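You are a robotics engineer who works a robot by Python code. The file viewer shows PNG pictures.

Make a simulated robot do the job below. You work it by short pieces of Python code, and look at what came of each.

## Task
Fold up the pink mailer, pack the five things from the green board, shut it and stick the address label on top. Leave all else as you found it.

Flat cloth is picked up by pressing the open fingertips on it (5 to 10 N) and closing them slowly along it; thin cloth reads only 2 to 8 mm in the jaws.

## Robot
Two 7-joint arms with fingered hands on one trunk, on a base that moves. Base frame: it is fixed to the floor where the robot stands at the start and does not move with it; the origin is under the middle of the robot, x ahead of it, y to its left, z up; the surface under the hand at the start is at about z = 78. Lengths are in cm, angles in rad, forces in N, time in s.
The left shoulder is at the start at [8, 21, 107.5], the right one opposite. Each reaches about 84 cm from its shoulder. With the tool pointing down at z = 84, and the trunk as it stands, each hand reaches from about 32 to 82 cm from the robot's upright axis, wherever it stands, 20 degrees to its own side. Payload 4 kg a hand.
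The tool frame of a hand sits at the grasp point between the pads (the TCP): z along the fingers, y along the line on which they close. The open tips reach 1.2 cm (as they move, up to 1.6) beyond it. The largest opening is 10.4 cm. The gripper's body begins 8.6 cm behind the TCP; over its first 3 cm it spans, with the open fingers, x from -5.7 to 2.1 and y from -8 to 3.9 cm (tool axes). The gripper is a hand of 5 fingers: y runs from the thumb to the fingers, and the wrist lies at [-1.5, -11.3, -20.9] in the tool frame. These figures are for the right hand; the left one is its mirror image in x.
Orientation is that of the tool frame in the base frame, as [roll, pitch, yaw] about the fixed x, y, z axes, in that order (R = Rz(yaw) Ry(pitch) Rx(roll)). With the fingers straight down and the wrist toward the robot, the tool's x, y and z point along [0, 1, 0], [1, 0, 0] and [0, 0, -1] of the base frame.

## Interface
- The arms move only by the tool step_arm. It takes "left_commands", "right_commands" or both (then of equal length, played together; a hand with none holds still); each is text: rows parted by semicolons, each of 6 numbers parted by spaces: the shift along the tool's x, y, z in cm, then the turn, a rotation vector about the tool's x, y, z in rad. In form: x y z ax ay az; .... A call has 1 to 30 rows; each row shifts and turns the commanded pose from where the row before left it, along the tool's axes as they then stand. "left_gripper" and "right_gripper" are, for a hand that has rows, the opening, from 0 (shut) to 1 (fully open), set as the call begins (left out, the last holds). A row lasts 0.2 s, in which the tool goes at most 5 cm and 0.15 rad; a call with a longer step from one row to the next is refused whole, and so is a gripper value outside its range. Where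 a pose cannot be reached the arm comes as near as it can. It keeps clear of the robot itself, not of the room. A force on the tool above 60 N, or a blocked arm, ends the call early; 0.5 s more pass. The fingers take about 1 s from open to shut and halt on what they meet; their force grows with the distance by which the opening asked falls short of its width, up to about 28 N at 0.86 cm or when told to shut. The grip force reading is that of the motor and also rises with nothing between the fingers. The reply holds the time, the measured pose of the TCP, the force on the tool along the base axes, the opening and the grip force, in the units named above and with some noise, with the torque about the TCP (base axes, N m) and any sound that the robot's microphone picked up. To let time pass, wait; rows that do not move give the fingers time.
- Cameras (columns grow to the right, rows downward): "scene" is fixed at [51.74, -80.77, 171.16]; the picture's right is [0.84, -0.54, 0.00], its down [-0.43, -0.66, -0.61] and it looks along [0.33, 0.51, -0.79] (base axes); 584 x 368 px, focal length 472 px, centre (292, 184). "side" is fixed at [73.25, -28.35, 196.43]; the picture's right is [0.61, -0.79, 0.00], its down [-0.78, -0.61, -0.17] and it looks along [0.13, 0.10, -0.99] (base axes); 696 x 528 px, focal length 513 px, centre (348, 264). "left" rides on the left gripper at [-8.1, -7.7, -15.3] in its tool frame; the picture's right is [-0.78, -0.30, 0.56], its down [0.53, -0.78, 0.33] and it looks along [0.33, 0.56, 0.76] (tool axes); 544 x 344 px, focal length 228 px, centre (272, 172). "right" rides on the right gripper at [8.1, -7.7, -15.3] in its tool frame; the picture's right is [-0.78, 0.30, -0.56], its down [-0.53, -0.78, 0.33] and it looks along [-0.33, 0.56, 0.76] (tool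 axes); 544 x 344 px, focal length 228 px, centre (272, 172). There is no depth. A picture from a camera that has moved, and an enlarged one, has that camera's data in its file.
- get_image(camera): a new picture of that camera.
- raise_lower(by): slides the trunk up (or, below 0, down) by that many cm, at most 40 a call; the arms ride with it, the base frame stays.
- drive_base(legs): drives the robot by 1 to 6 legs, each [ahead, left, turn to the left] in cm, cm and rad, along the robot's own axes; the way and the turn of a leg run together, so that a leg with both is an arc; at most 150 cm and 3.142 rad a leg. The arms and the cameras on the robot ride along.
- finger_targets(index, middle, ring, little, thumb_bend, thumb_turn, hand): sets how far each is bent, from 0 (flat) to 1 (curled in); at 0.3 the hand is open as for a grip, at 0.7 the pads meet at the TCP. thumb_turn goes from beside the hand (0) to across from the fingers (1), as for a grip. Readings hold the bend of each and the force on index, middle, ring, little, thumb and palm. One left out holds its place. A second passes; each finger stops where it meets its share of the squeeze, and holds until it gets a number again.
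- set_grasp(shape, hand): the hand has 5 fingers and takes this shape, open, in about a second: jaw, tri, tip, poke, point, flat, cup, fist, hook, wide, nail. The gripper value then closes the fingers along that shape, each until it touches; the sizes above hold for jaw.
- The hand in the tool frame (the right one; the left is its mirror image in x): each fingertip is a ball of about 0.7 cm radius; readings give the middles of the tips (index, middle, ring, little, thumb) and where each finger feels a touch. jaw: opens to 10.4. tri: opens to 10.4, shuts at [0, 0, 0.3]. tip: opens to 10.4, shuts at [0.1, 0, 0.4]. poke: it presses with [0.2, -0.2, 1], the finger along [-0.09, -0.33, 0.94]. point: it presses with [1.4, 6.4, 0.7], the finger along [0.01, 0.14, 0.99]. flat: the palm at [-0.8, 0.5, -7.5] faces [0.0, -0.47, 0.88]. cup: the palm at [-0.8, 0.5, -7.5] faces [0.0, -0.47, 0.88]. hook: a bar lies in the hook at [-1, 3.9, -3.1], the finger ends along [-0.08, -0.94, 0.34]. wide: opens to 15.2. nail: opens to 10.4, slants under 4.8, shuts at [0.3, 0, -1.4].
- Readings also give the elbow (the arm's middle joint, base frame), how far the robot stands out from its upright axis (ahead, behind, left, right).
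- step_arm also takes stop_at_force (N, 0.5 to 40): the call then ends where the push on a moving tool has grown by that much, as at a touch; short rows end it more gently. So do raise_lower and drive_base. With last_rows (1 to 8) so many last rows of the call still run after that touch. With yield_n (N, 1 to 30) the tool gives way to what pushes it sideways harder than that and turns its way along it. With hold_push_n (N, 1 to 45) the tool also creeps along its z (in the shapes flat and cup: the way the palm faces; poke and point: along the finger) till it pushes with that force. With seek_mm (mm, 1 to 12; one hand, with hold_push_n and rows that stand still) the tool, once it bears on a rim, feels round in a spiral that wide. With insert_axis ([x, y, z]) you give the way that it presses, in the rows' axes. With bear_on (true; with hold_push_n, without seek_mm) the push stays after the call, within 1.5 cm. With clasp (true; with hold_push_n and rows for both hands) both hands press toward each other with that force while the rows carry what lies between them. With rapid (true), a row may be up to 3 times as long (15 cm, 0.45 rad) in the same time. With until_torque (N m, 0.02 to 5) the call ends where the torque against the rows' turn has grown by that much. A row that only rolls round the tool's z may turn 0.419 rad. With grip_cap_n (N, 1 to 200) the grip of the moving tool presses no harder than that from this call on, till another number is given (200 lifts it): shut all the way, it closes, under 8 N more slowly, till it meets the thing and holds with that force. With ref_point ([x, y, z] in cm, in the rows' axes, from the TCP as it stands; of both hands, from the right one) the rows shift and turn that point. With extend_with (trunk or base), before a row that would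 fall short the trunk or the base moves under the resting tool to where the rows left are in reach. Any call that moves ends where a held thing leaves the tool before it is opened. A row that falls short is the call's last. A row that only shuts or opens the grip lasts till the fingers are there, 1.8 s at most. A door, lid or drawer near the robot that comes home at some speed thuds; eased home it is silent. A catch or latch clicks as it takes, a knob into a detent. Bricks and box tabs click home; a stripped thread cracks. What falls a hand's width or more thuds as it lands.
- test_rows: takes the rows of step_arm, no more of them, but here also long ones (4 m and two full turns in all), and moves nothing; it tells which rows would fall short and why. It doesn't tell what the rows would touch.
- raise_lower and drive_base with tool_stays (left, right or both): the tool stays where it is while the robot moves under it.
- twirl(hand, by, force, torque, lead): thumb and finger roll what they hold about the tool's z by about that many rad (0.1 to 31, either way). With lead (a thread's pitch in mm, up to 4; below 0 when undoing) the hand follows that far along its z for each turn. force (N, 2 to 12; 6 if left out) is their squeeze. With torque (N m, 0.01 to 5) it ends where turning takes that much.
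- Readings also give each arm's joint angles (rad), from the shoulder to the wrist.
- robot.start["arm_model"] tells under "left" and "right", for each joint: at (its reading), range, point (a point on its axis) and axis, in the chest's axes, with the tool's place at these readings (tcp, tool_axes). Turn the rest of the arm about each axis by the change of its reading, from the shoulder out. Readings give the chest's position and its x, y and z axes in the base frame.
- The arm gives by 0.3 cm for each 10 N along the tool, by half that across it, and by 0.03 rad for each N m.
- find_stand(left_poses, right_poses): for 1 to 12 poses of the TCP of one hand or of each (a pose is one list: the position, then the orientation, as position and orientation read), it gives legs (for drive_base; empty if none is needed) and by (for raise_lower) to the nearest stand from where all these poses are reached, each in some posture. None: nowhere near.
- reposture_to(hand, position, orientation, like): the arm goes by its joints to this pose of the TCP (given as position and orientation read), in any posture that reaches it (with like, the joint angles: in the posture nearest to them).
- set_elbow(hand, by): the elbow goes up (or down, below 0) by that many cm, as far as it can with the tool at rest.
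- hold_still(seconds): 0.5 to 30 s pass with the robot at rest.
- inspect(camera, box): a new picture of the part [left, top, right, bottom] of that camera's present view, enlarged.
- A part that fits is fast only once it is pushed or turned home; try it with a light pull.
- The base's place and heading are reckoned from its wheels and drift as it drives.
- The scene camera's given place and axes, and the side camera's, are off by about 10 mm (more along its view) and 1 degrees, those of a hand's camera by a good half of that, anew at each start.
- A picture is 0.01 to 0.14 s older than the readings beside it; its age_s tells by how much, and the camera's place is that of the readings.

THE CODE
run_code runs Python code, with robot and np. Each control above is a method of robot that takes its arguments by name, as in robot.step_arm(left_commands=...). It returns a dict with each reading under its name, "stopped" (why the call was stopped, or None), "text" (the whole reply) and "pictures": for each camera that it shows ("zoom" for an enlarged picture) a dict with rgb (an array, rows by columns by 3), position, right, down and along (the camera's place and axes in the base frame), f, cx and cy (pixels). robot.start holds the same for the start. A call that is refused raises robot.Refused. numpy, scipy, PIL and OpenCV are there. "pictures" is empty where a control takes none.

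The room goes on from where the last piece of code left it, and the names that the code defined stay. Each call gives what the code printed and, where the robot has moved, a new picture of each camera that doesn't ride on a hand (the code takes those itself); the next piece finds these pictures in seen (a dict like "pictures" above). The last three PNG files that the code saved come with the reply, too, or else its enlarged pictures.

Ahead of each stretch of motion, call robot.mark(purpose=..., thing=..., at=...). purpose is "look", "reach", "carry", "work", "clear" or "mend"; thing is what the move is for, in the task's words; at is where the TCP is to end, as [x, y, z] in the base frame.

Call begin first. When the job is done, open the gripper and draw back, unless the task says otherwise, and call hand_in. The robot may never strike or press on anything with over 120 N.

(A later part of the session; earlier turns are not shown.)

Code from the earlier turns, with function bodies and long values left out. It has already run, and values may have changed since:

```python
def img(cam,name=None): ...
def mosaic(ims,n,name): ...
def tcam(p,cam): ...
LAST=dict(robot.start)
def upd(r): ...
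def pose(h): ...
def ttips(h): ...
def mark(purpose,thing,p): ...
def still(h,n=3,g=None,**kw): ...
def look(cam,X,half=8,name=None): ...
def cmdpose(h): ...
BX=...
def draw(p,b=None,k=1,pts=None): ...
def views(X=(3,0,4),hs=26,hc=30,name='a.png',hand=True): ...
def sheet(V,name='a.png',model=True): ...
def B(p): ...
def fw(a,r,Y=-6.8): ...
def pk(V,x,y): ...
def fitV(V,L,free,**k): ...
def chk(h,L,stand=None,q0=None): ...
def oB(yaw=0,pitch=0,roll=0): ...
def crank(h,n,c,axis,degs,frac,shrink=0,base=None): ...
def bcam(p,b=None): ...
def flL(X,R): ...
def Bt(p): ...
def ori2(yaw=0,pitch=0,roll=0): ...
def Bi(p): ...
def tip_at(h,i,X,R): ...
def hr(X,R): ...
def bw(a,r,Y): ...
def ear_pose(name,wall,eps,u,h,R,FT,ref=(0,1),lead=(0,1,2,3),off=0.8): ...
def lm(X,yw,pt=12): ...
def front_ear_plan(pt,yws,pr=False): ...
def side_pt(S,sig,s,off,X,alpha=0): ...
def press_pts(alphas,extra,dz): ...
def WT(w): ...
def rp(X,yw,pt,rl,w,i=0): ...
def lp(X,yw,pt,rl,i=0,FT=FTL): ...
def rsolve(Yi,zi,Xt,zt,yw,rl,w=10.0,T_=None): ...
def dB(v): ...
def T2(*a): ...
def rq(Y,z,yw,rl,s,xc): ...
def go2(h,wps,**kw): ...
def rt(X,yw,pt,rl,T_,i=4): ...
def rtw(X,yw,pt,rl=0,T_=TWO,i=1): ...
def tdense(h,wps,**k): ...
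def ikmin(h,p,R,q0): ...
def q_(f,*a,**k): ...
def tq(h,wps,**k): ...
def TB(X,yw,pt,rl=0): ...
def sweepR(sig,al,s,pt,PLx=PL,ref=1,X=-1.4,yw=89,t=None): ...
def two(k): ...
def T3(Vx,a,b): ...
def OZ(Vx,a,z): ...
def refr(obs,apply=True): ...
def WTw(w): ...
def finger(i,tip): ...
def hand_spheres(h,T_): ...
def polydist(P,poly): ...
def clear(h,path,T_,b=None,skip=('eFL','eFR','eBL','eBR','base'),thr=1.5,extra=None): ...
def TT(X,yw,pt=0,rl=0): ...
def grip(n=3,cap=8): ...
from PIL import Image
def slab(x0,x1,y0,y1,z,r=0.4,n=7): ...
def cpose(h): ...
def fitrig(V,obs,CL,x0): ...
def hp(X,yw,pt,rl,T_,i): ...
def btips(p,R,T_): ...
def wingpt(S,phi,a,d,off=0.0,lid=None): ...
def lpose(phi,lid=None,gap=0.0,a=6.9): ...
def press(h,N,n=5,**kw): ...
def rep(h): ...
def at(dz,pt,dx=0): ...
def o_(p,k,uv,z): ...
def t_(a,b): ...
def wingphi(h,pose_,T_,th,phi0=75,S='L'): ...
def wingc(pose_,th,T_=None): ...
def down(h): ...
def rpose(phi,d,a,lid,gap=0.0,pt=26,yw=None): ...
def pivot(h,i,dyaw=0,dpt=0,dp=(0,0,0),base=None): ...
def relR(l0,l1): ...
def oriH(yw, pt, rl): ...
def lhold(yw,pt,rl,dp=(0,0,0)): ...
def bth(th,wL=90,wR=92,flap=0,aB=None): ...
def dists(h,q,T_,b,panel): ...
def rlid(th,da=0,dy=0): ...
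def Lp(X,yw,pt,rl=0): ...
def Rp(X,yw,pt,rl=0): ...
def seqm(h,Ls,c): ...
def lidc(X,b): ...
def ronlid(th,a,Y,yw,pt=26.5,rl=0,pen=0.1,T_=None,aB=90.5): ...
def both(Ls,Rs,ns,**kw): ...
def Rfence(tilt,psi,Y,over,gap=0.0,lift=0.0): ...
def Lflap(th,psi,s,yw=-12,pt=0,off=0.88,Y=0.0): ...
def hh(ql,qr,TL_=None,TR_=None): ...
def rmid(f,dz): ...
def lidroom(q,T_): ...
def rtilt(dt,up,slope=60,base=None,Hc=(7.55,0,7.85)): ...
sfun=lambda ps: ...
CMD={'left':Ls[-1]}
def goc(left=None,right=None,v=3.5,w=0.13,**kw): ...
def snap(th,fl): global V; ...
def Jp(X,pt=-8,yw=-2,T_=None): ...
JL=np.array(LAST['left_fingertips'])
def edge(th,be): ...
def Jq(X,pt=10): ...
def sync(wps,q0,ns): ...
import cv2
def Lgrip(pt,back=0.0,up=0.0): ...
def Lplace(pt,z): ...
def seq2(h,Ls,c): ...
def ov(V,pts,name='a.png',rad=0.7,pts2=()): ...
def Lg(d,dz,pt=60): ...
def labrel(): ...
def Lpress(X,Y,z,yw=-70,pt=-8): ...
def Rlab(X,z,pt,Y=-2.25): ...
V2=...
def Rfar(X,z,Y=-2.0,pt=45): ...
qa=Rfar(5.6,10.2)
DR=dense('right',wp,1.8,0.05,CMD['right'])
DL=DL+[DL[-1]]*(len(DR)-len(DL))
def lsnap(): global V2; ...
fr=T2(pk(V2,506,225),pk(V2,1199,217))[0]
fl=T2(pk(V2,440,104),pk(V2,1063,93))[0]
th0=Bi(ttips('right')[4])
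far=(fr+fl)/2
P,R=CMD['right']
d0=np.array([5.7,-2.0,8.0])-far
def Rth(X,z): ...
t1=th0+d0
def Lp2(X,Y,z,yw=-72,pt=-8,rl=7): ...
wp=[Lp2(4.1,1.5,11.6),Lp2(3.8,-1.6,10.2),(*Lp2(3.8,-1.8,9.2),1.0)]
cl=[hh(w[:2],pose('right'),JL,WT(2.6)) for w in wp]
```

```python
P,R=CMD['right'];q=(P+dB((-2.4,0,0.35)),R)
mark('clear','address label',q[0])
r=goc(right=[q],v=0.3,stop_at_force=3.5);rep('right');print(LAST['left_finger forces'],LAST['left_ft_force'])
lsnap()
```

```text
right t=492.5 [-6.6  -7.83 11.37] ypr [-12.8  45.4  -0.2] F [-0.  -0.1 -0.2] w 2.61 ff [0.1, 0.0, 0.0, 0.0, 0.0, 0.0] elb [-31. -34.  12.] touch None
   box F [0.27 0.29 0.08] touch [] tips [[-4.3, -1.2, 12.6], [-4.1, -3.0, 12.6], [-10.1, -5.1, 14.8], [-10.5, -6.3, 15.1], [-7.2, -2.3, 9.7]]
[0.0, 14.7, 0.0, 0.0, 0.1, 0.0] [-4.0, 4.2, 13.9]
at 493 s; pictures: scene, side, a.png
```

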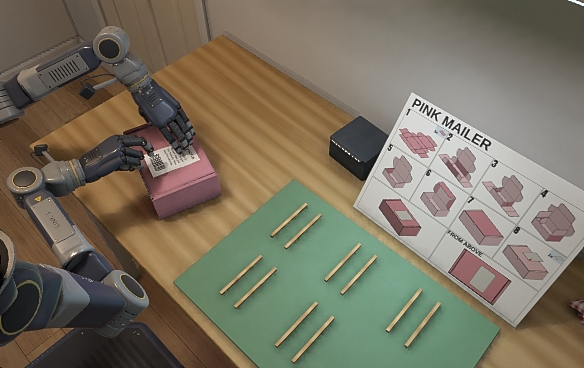

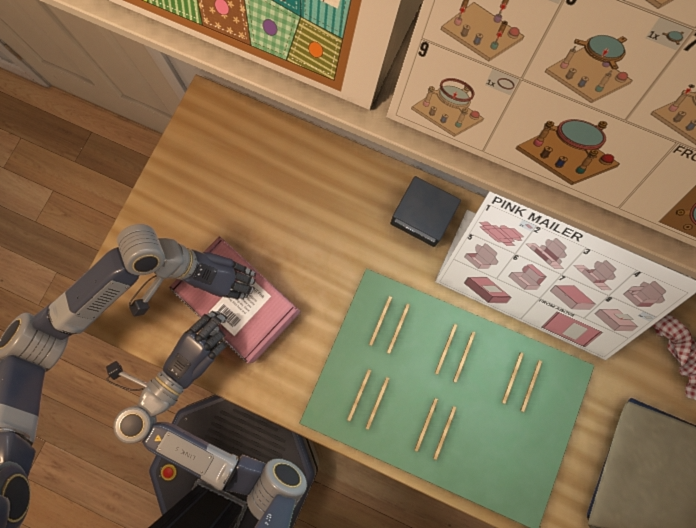

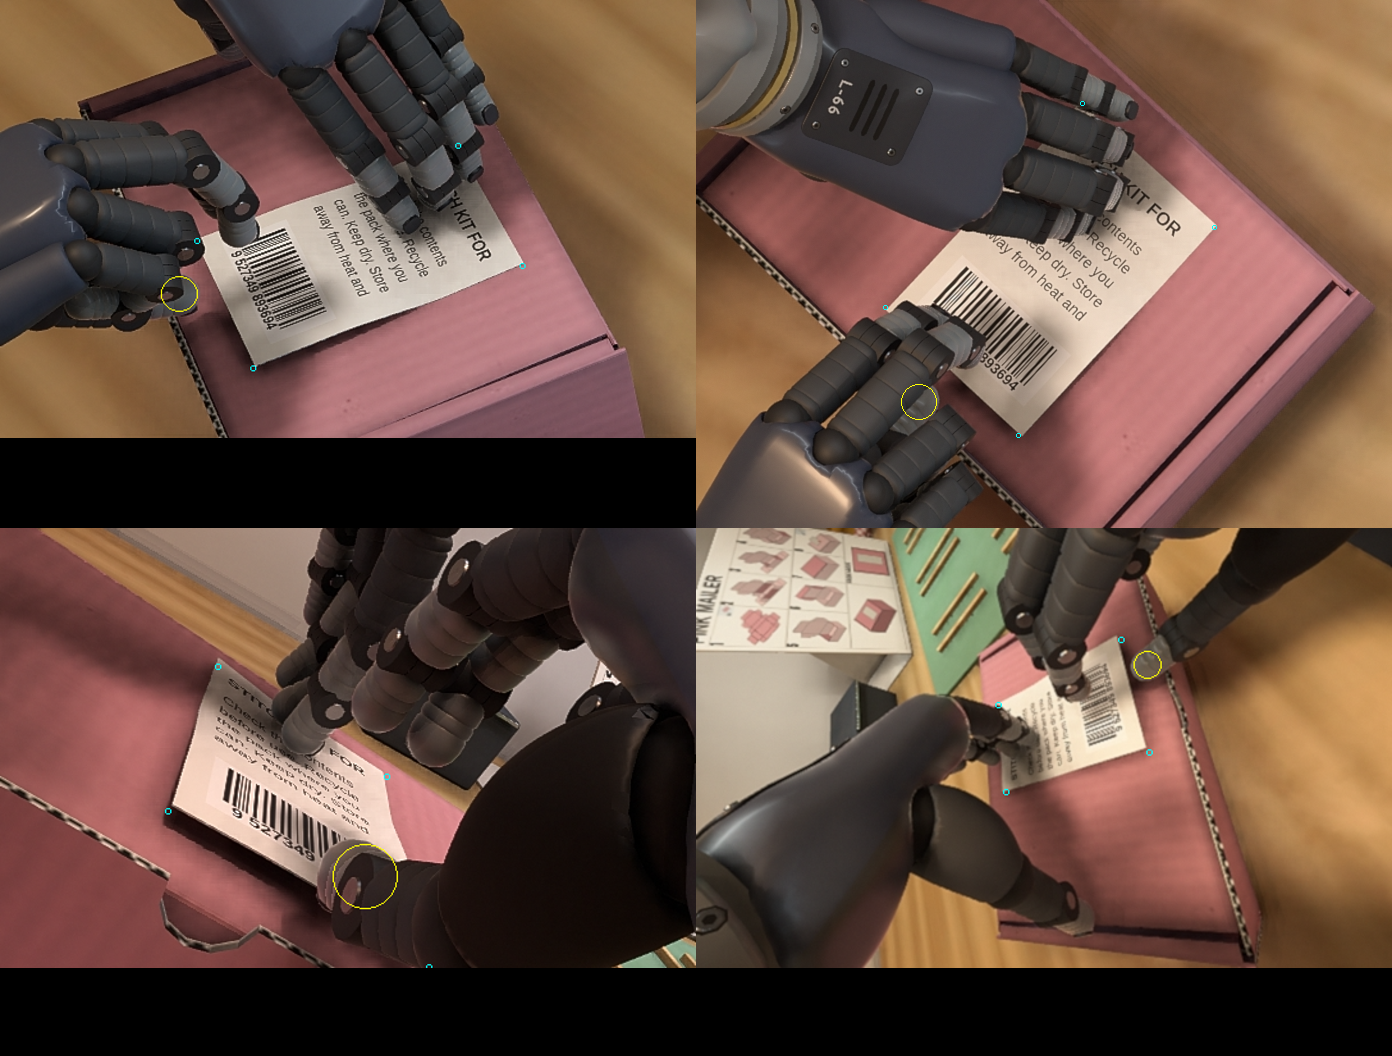

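```python
P,R=CMD['right'];qRest=(np.array([2.,-33,21]),ori2(-2,40,0))
wp=[(P+dB((-0.8,-2.0,2.5)),R),(P+dB((-0.5,-10,6.5)),ori2(-9,43,0)),qRest]
print(tq('right',wp))
mark('clear','address label',qRest[0])
r=goc(right=wp,v=3.8,right_gripper=0.3)
for X,zc in[(1.4,8.75),(-1.4,8.68),(-4.3,8.6)]:
    CMD['left']=cmdpose('left');t_=Bi(ttips('left')[1]);q=Lp2(X,-2.2,zc+0.25,rl=0)
    mark('work','address label',q[0])
    r=goc(left=[Lp2(t_[0]-0.5,t_[1]-0.1,9.7,rl=3 if X>0 else 0),Lp2(X+0.3,-2.2,9.6,rl=0),q],v=2.5)
    r=still('left',n=5,hold_push_n=10,insert_axis=down('left'));rep('left')
lsnap()
```

```text
(10, 'every row is in reach')
right t=495.1 [  1.97 -33.14  20.83] ypr [-1.6 40.1 -0.2] F [ 0.1 -0.5  0.9] w 3.12 ff [0.0, 0.1, 0.0, 0.0, 0.0, 0.1] elb [-42. -39.   9.] touch None
left t=496.2 [-0.72 -3.76 10.16] ypr [-90.4  -9.4  -0.9] F [-0.4  0.5 -0.1] w 10.1 ff [0.0, 0.0, 0.0, 0.0, 0.0, 0.0] elb [-23.  19.  22.] touch None
left t=497.5 [-0.8  -3.92  9.73] ypr [-90.5  -8.2  -0.5] F [-1.9  1.8 10.9] w 10.05 ff [0.1, 10.8, 0.0, 0.1, 0.0, 0.0] elb [-23.  19.  22.] touch [(1, array([ 0.69, -9.86,  7.75]))]
   box F [-0.53  0.49  7.3 ] touch [(1, [1.7, -1.9, 7.7])] tips [[-0.4, -2.4, 8.5], [1.2, -1.7, 8.6], [2.9, -1.5, 8.9], [4.3, -1.0, 10.7], [-3.4, 9.0, 10.4]]
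left t=498.4 [-3.24 -3.19 10.23] ypr [-89.9  -9.1  -0.3] F [-0.9  0.1 -1.4] w 10.12 ff [0.1, 0.1, 0.1, 0.0, 0.1, 0.0] elb [-25.  20.  20.] touch None
left t=499.8 [-3.4  -3.08  9.65] ypr [-90.   -8.2   0. ] F [-0.7  1.3  8.8] w 10.03 ff [0.1, 9.7, 0.0, 0.0, 0.0, 0.0] elb [-25.  20.  20.] touch [(1, array([-1.97, -8.95,  7.72]))]
   box F [-0.7   0.42  6.45] touch [(1, [-1.1, -1.8, 7.7])] tips [[-3.1, -2.4, 8.4], [-1.5, -1.7, 8.5], [0.2, -1.5, 8.8], [1.6, -1.0, 10.7], [-6.2, 9.0, 10.3]]
left t=500.9 [-6.25 -2.25 10.04] ypr [-89.9  -9.1  -0.3] F [ 1.2  0.6 -0.3] w 10.04 ff [0.0, 0.0, 0.1, 0.0, 0.0, 0.1] elb [-27.  21.  19.] touch None
left t=502.3 [-6.13 -2.36  9.66] ypr [-89.9  -8.    0.1] F [-0.7  1.8 11.6] w 10.08 ff [0.0, 11.6, 0.0, 0.0, 0.1, 0.1] elb [-28.  20.  19.] touch [(1, array([-4.75, -8.15,  7.65]))]
   box F [-0.37  0.93  7.21] touch [(1, [-4.0, -1.9, 7.6])] tips [[-5.9, -2.6, 8.5], [-4.4, -1.9, 8.4], [-2.6, -1.7, 8.8], [-1.2, -1.2, 10.7], [-9.0, 8.8, 10.3]]
Traceback (most recent call last):
  File "code269", line 11, in <module>
    lsnap()
    ~~~~~^^
  File "code265", line 5, in lsnap
    V2={'a':look('scene',B((0,-2,10)),14),'b':look('side',B((0,-2,9)),14),'c':look('right',B((-1,-2,10)),10),'d':tcam(img('left'),'left')}
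                                                                              ~~~~^^^^^^^^^^^^^^^^^^^^^^^^^^
  File "code17", line 11, in look
    return tcam(zoom(cam,[int(round(v)) for v in bx],name),cam)
                ~~~~^^^^^^^^^^^^^^^^^^^^^^^^^^^^^^^^^^^^^^
  File "code2", line 3, in zoom
    r=robot.inspect(camera=cam,box=box); p=r['pictures']['zoom']
Refused: -96 is not a number from 0 to 544
at 502 s; pictures: scene, side, 1380_zoom.png, 1381_zoom.png
```

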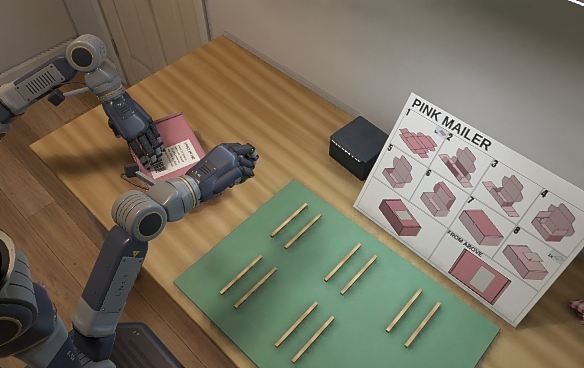

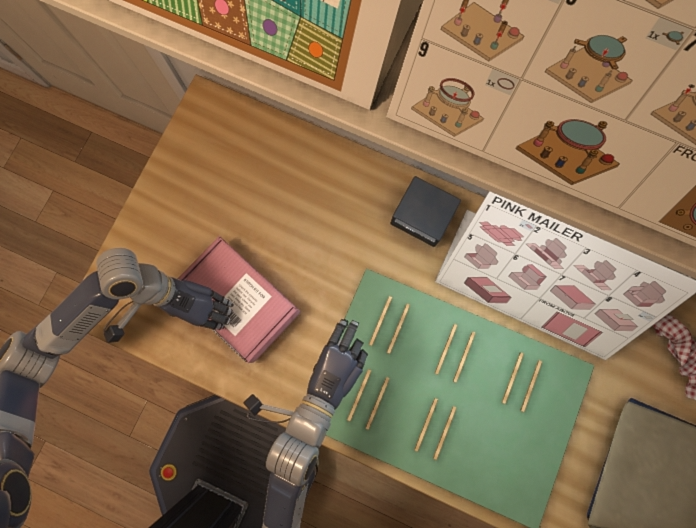

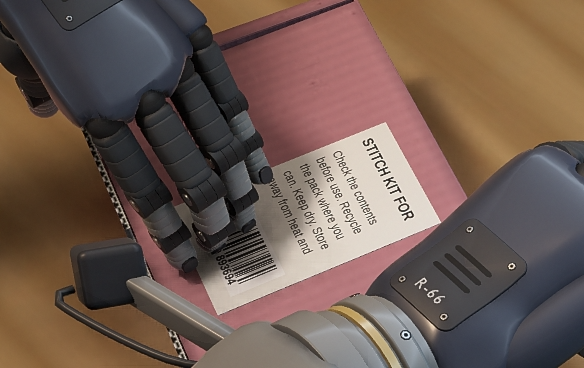

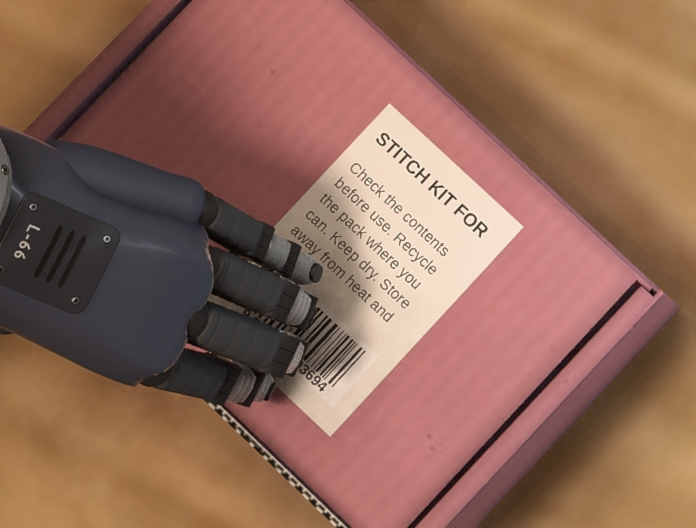

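```python
CMD['left']=cmdpose('left');P,R=CMD['left'];qL=(np.array([-6.,15,20]),ori2(-60,-3,0))
wp=[(P+[0,0,1.5],R,1.5),(P+[0,3,5.5],R),qL]
P2,R2=CMD['right'];qR_=(P2+[-1,-3,3],R2)
print(tq('left',wp),tq('right',[qR_]))
mark('clear','pink mailer',qL[0])
r=goc(left=wp,right=[qR_],v=3.5,right_gripper=1.0,left_gripper=1.0)
V={'a':look('side',B((0,0,8)),16),'b':look('scene',B((0,0,6)),18),'c':look('left',B((0,-2,8)),14),'d':look('scene',B((-1,-5,8)),7)}
sheet(V,'a.png',False)
```

```text
(8, 'every row is in reach') (2, 'every row is in reach')
left t=504.9 [-5.89 15.03 20.01] ypr [-60.3  -4.1   0.1] F [ 0.5 -0.1  0.2] w 10.12 ff [0.0, 0.0, 0.1, 0.1, 0.0, 0.0] elb [-33.  28.  24.] touch None
right t=504.9 [  0.98 -36.12  23.97] ypr [-1.6 40.1 -0.1] F [ 0.3 -0.2 -0.3] w 9.71 ff [0.1, 0.0, 0.0, 0.0, 0.0, 0.0] elb [-40. -39.   9.] touch None
at 505 s; pictures: scene, side, a.png
```

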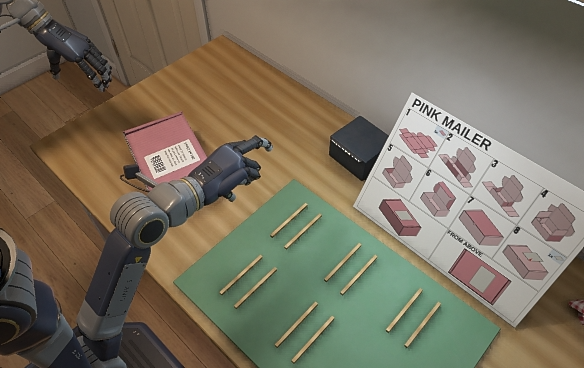

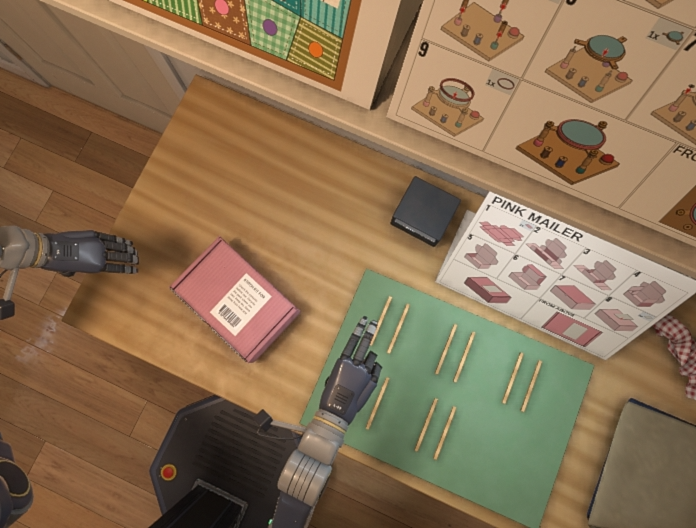

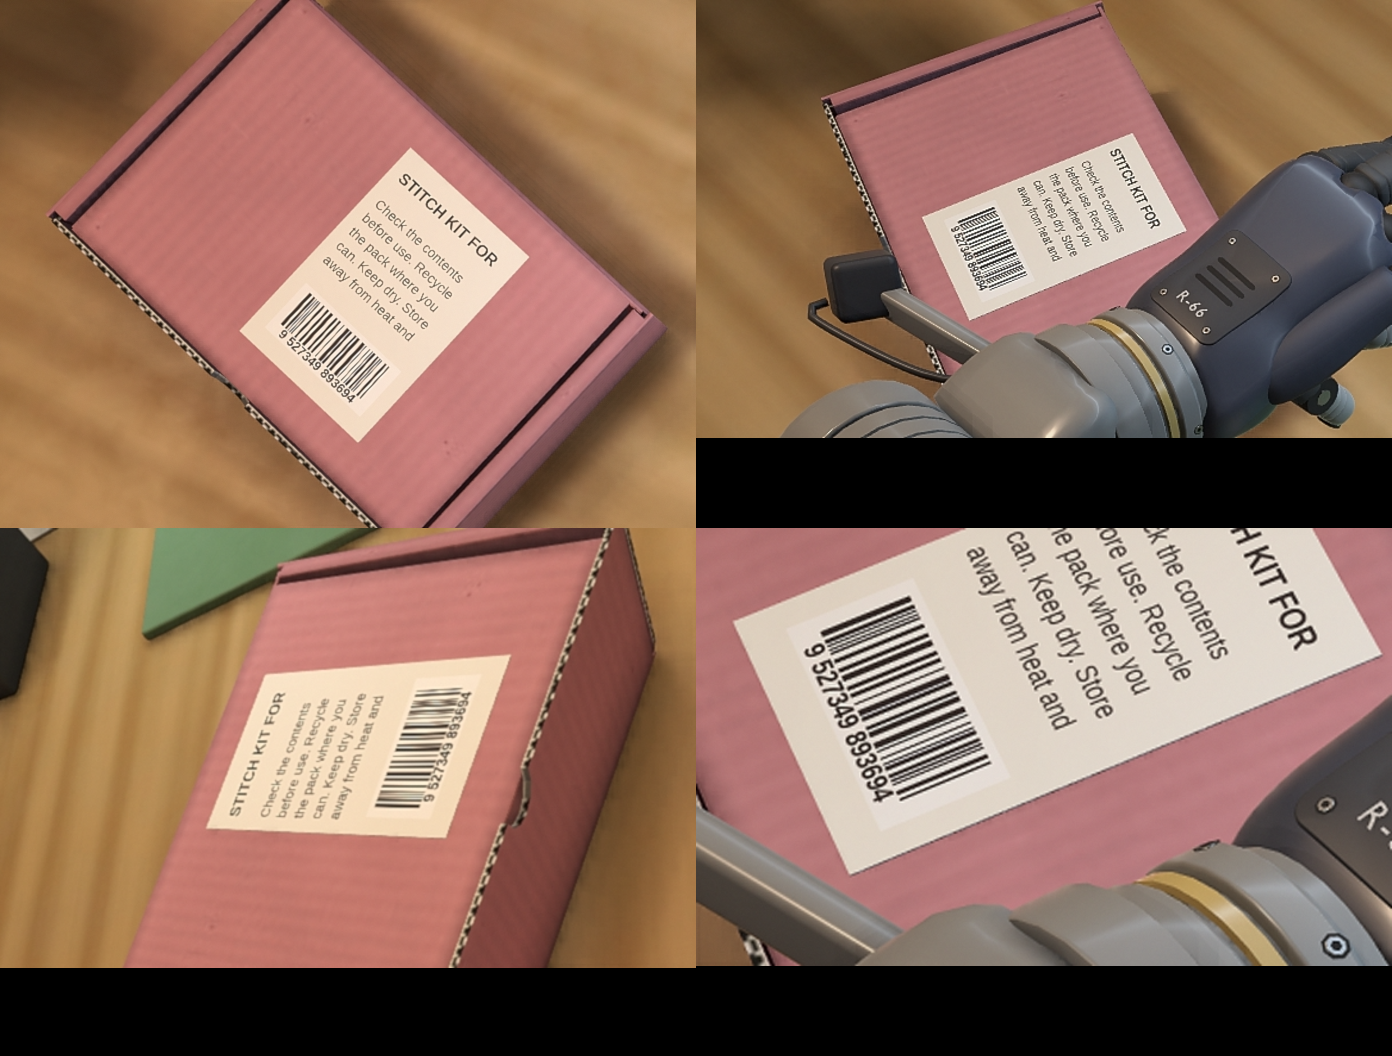

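```python
a=look('side',B((0,0,8)),18)
r=upd(robot.hold_still(seconds=4));b=look('side',B((0,0,8)),18)
print('change',np.abs(cv2.GaussianBlur(a['rgb'].astype(float),(0,0),2)-cv2.GaussianBlur(b['rgb'].astype(float),(0,0),2)).max())
ims=[Image.fromarray(np.asarray(x).astype('uint8')).resize((696,int(696*x.shape[0]/x.shape[1]))) for x in(robot.start['pictures']['side']['rgb'],img('side')['rgb'],robot.start['pictures']['scene']['rgb'],img('scene')['rgb'])]
mosaic(ims,2,'a.png')
BX.update(aF=88.5);V={'a':b,'b':look('left',B((-4,4,5)),14)};sheet(V,'b.png',True)
```

```text
change 1.2094322475310548
at 512 s; pictures: scene, side, a.png, b.png
```

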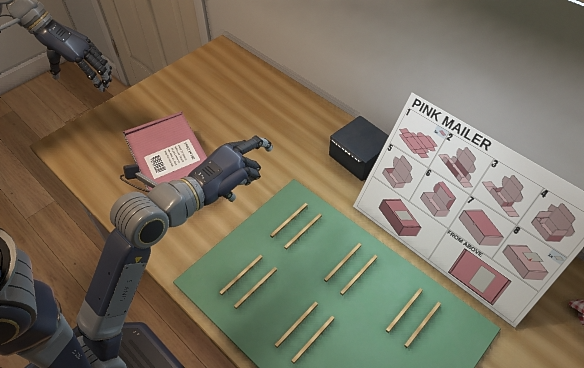

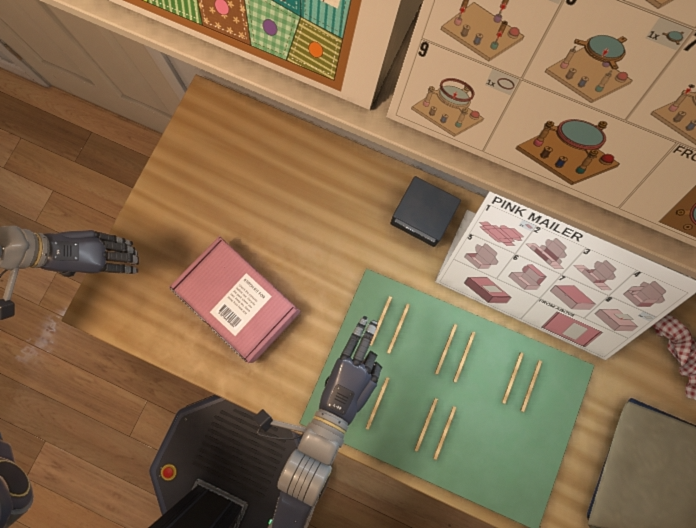

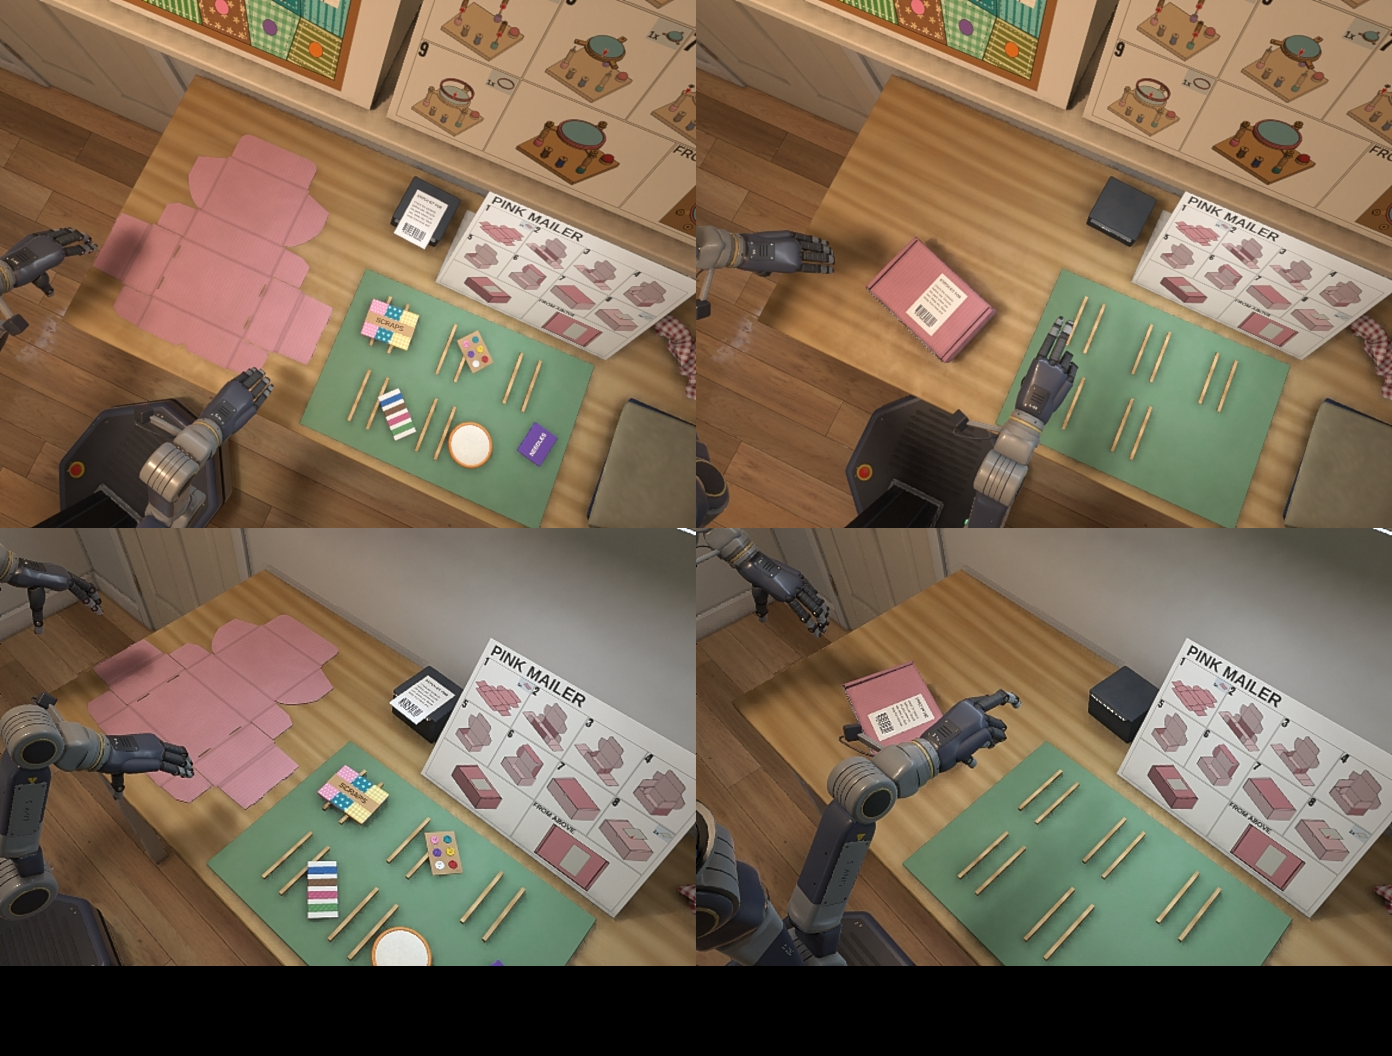

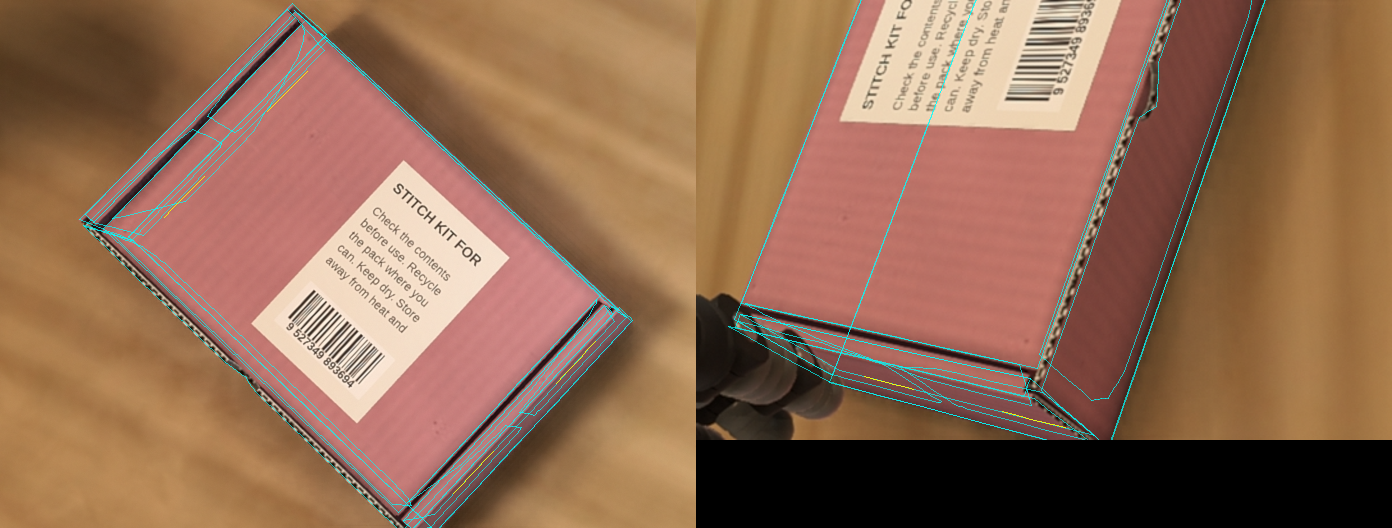

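Request:
hand_in()

```text
Handed in.
```

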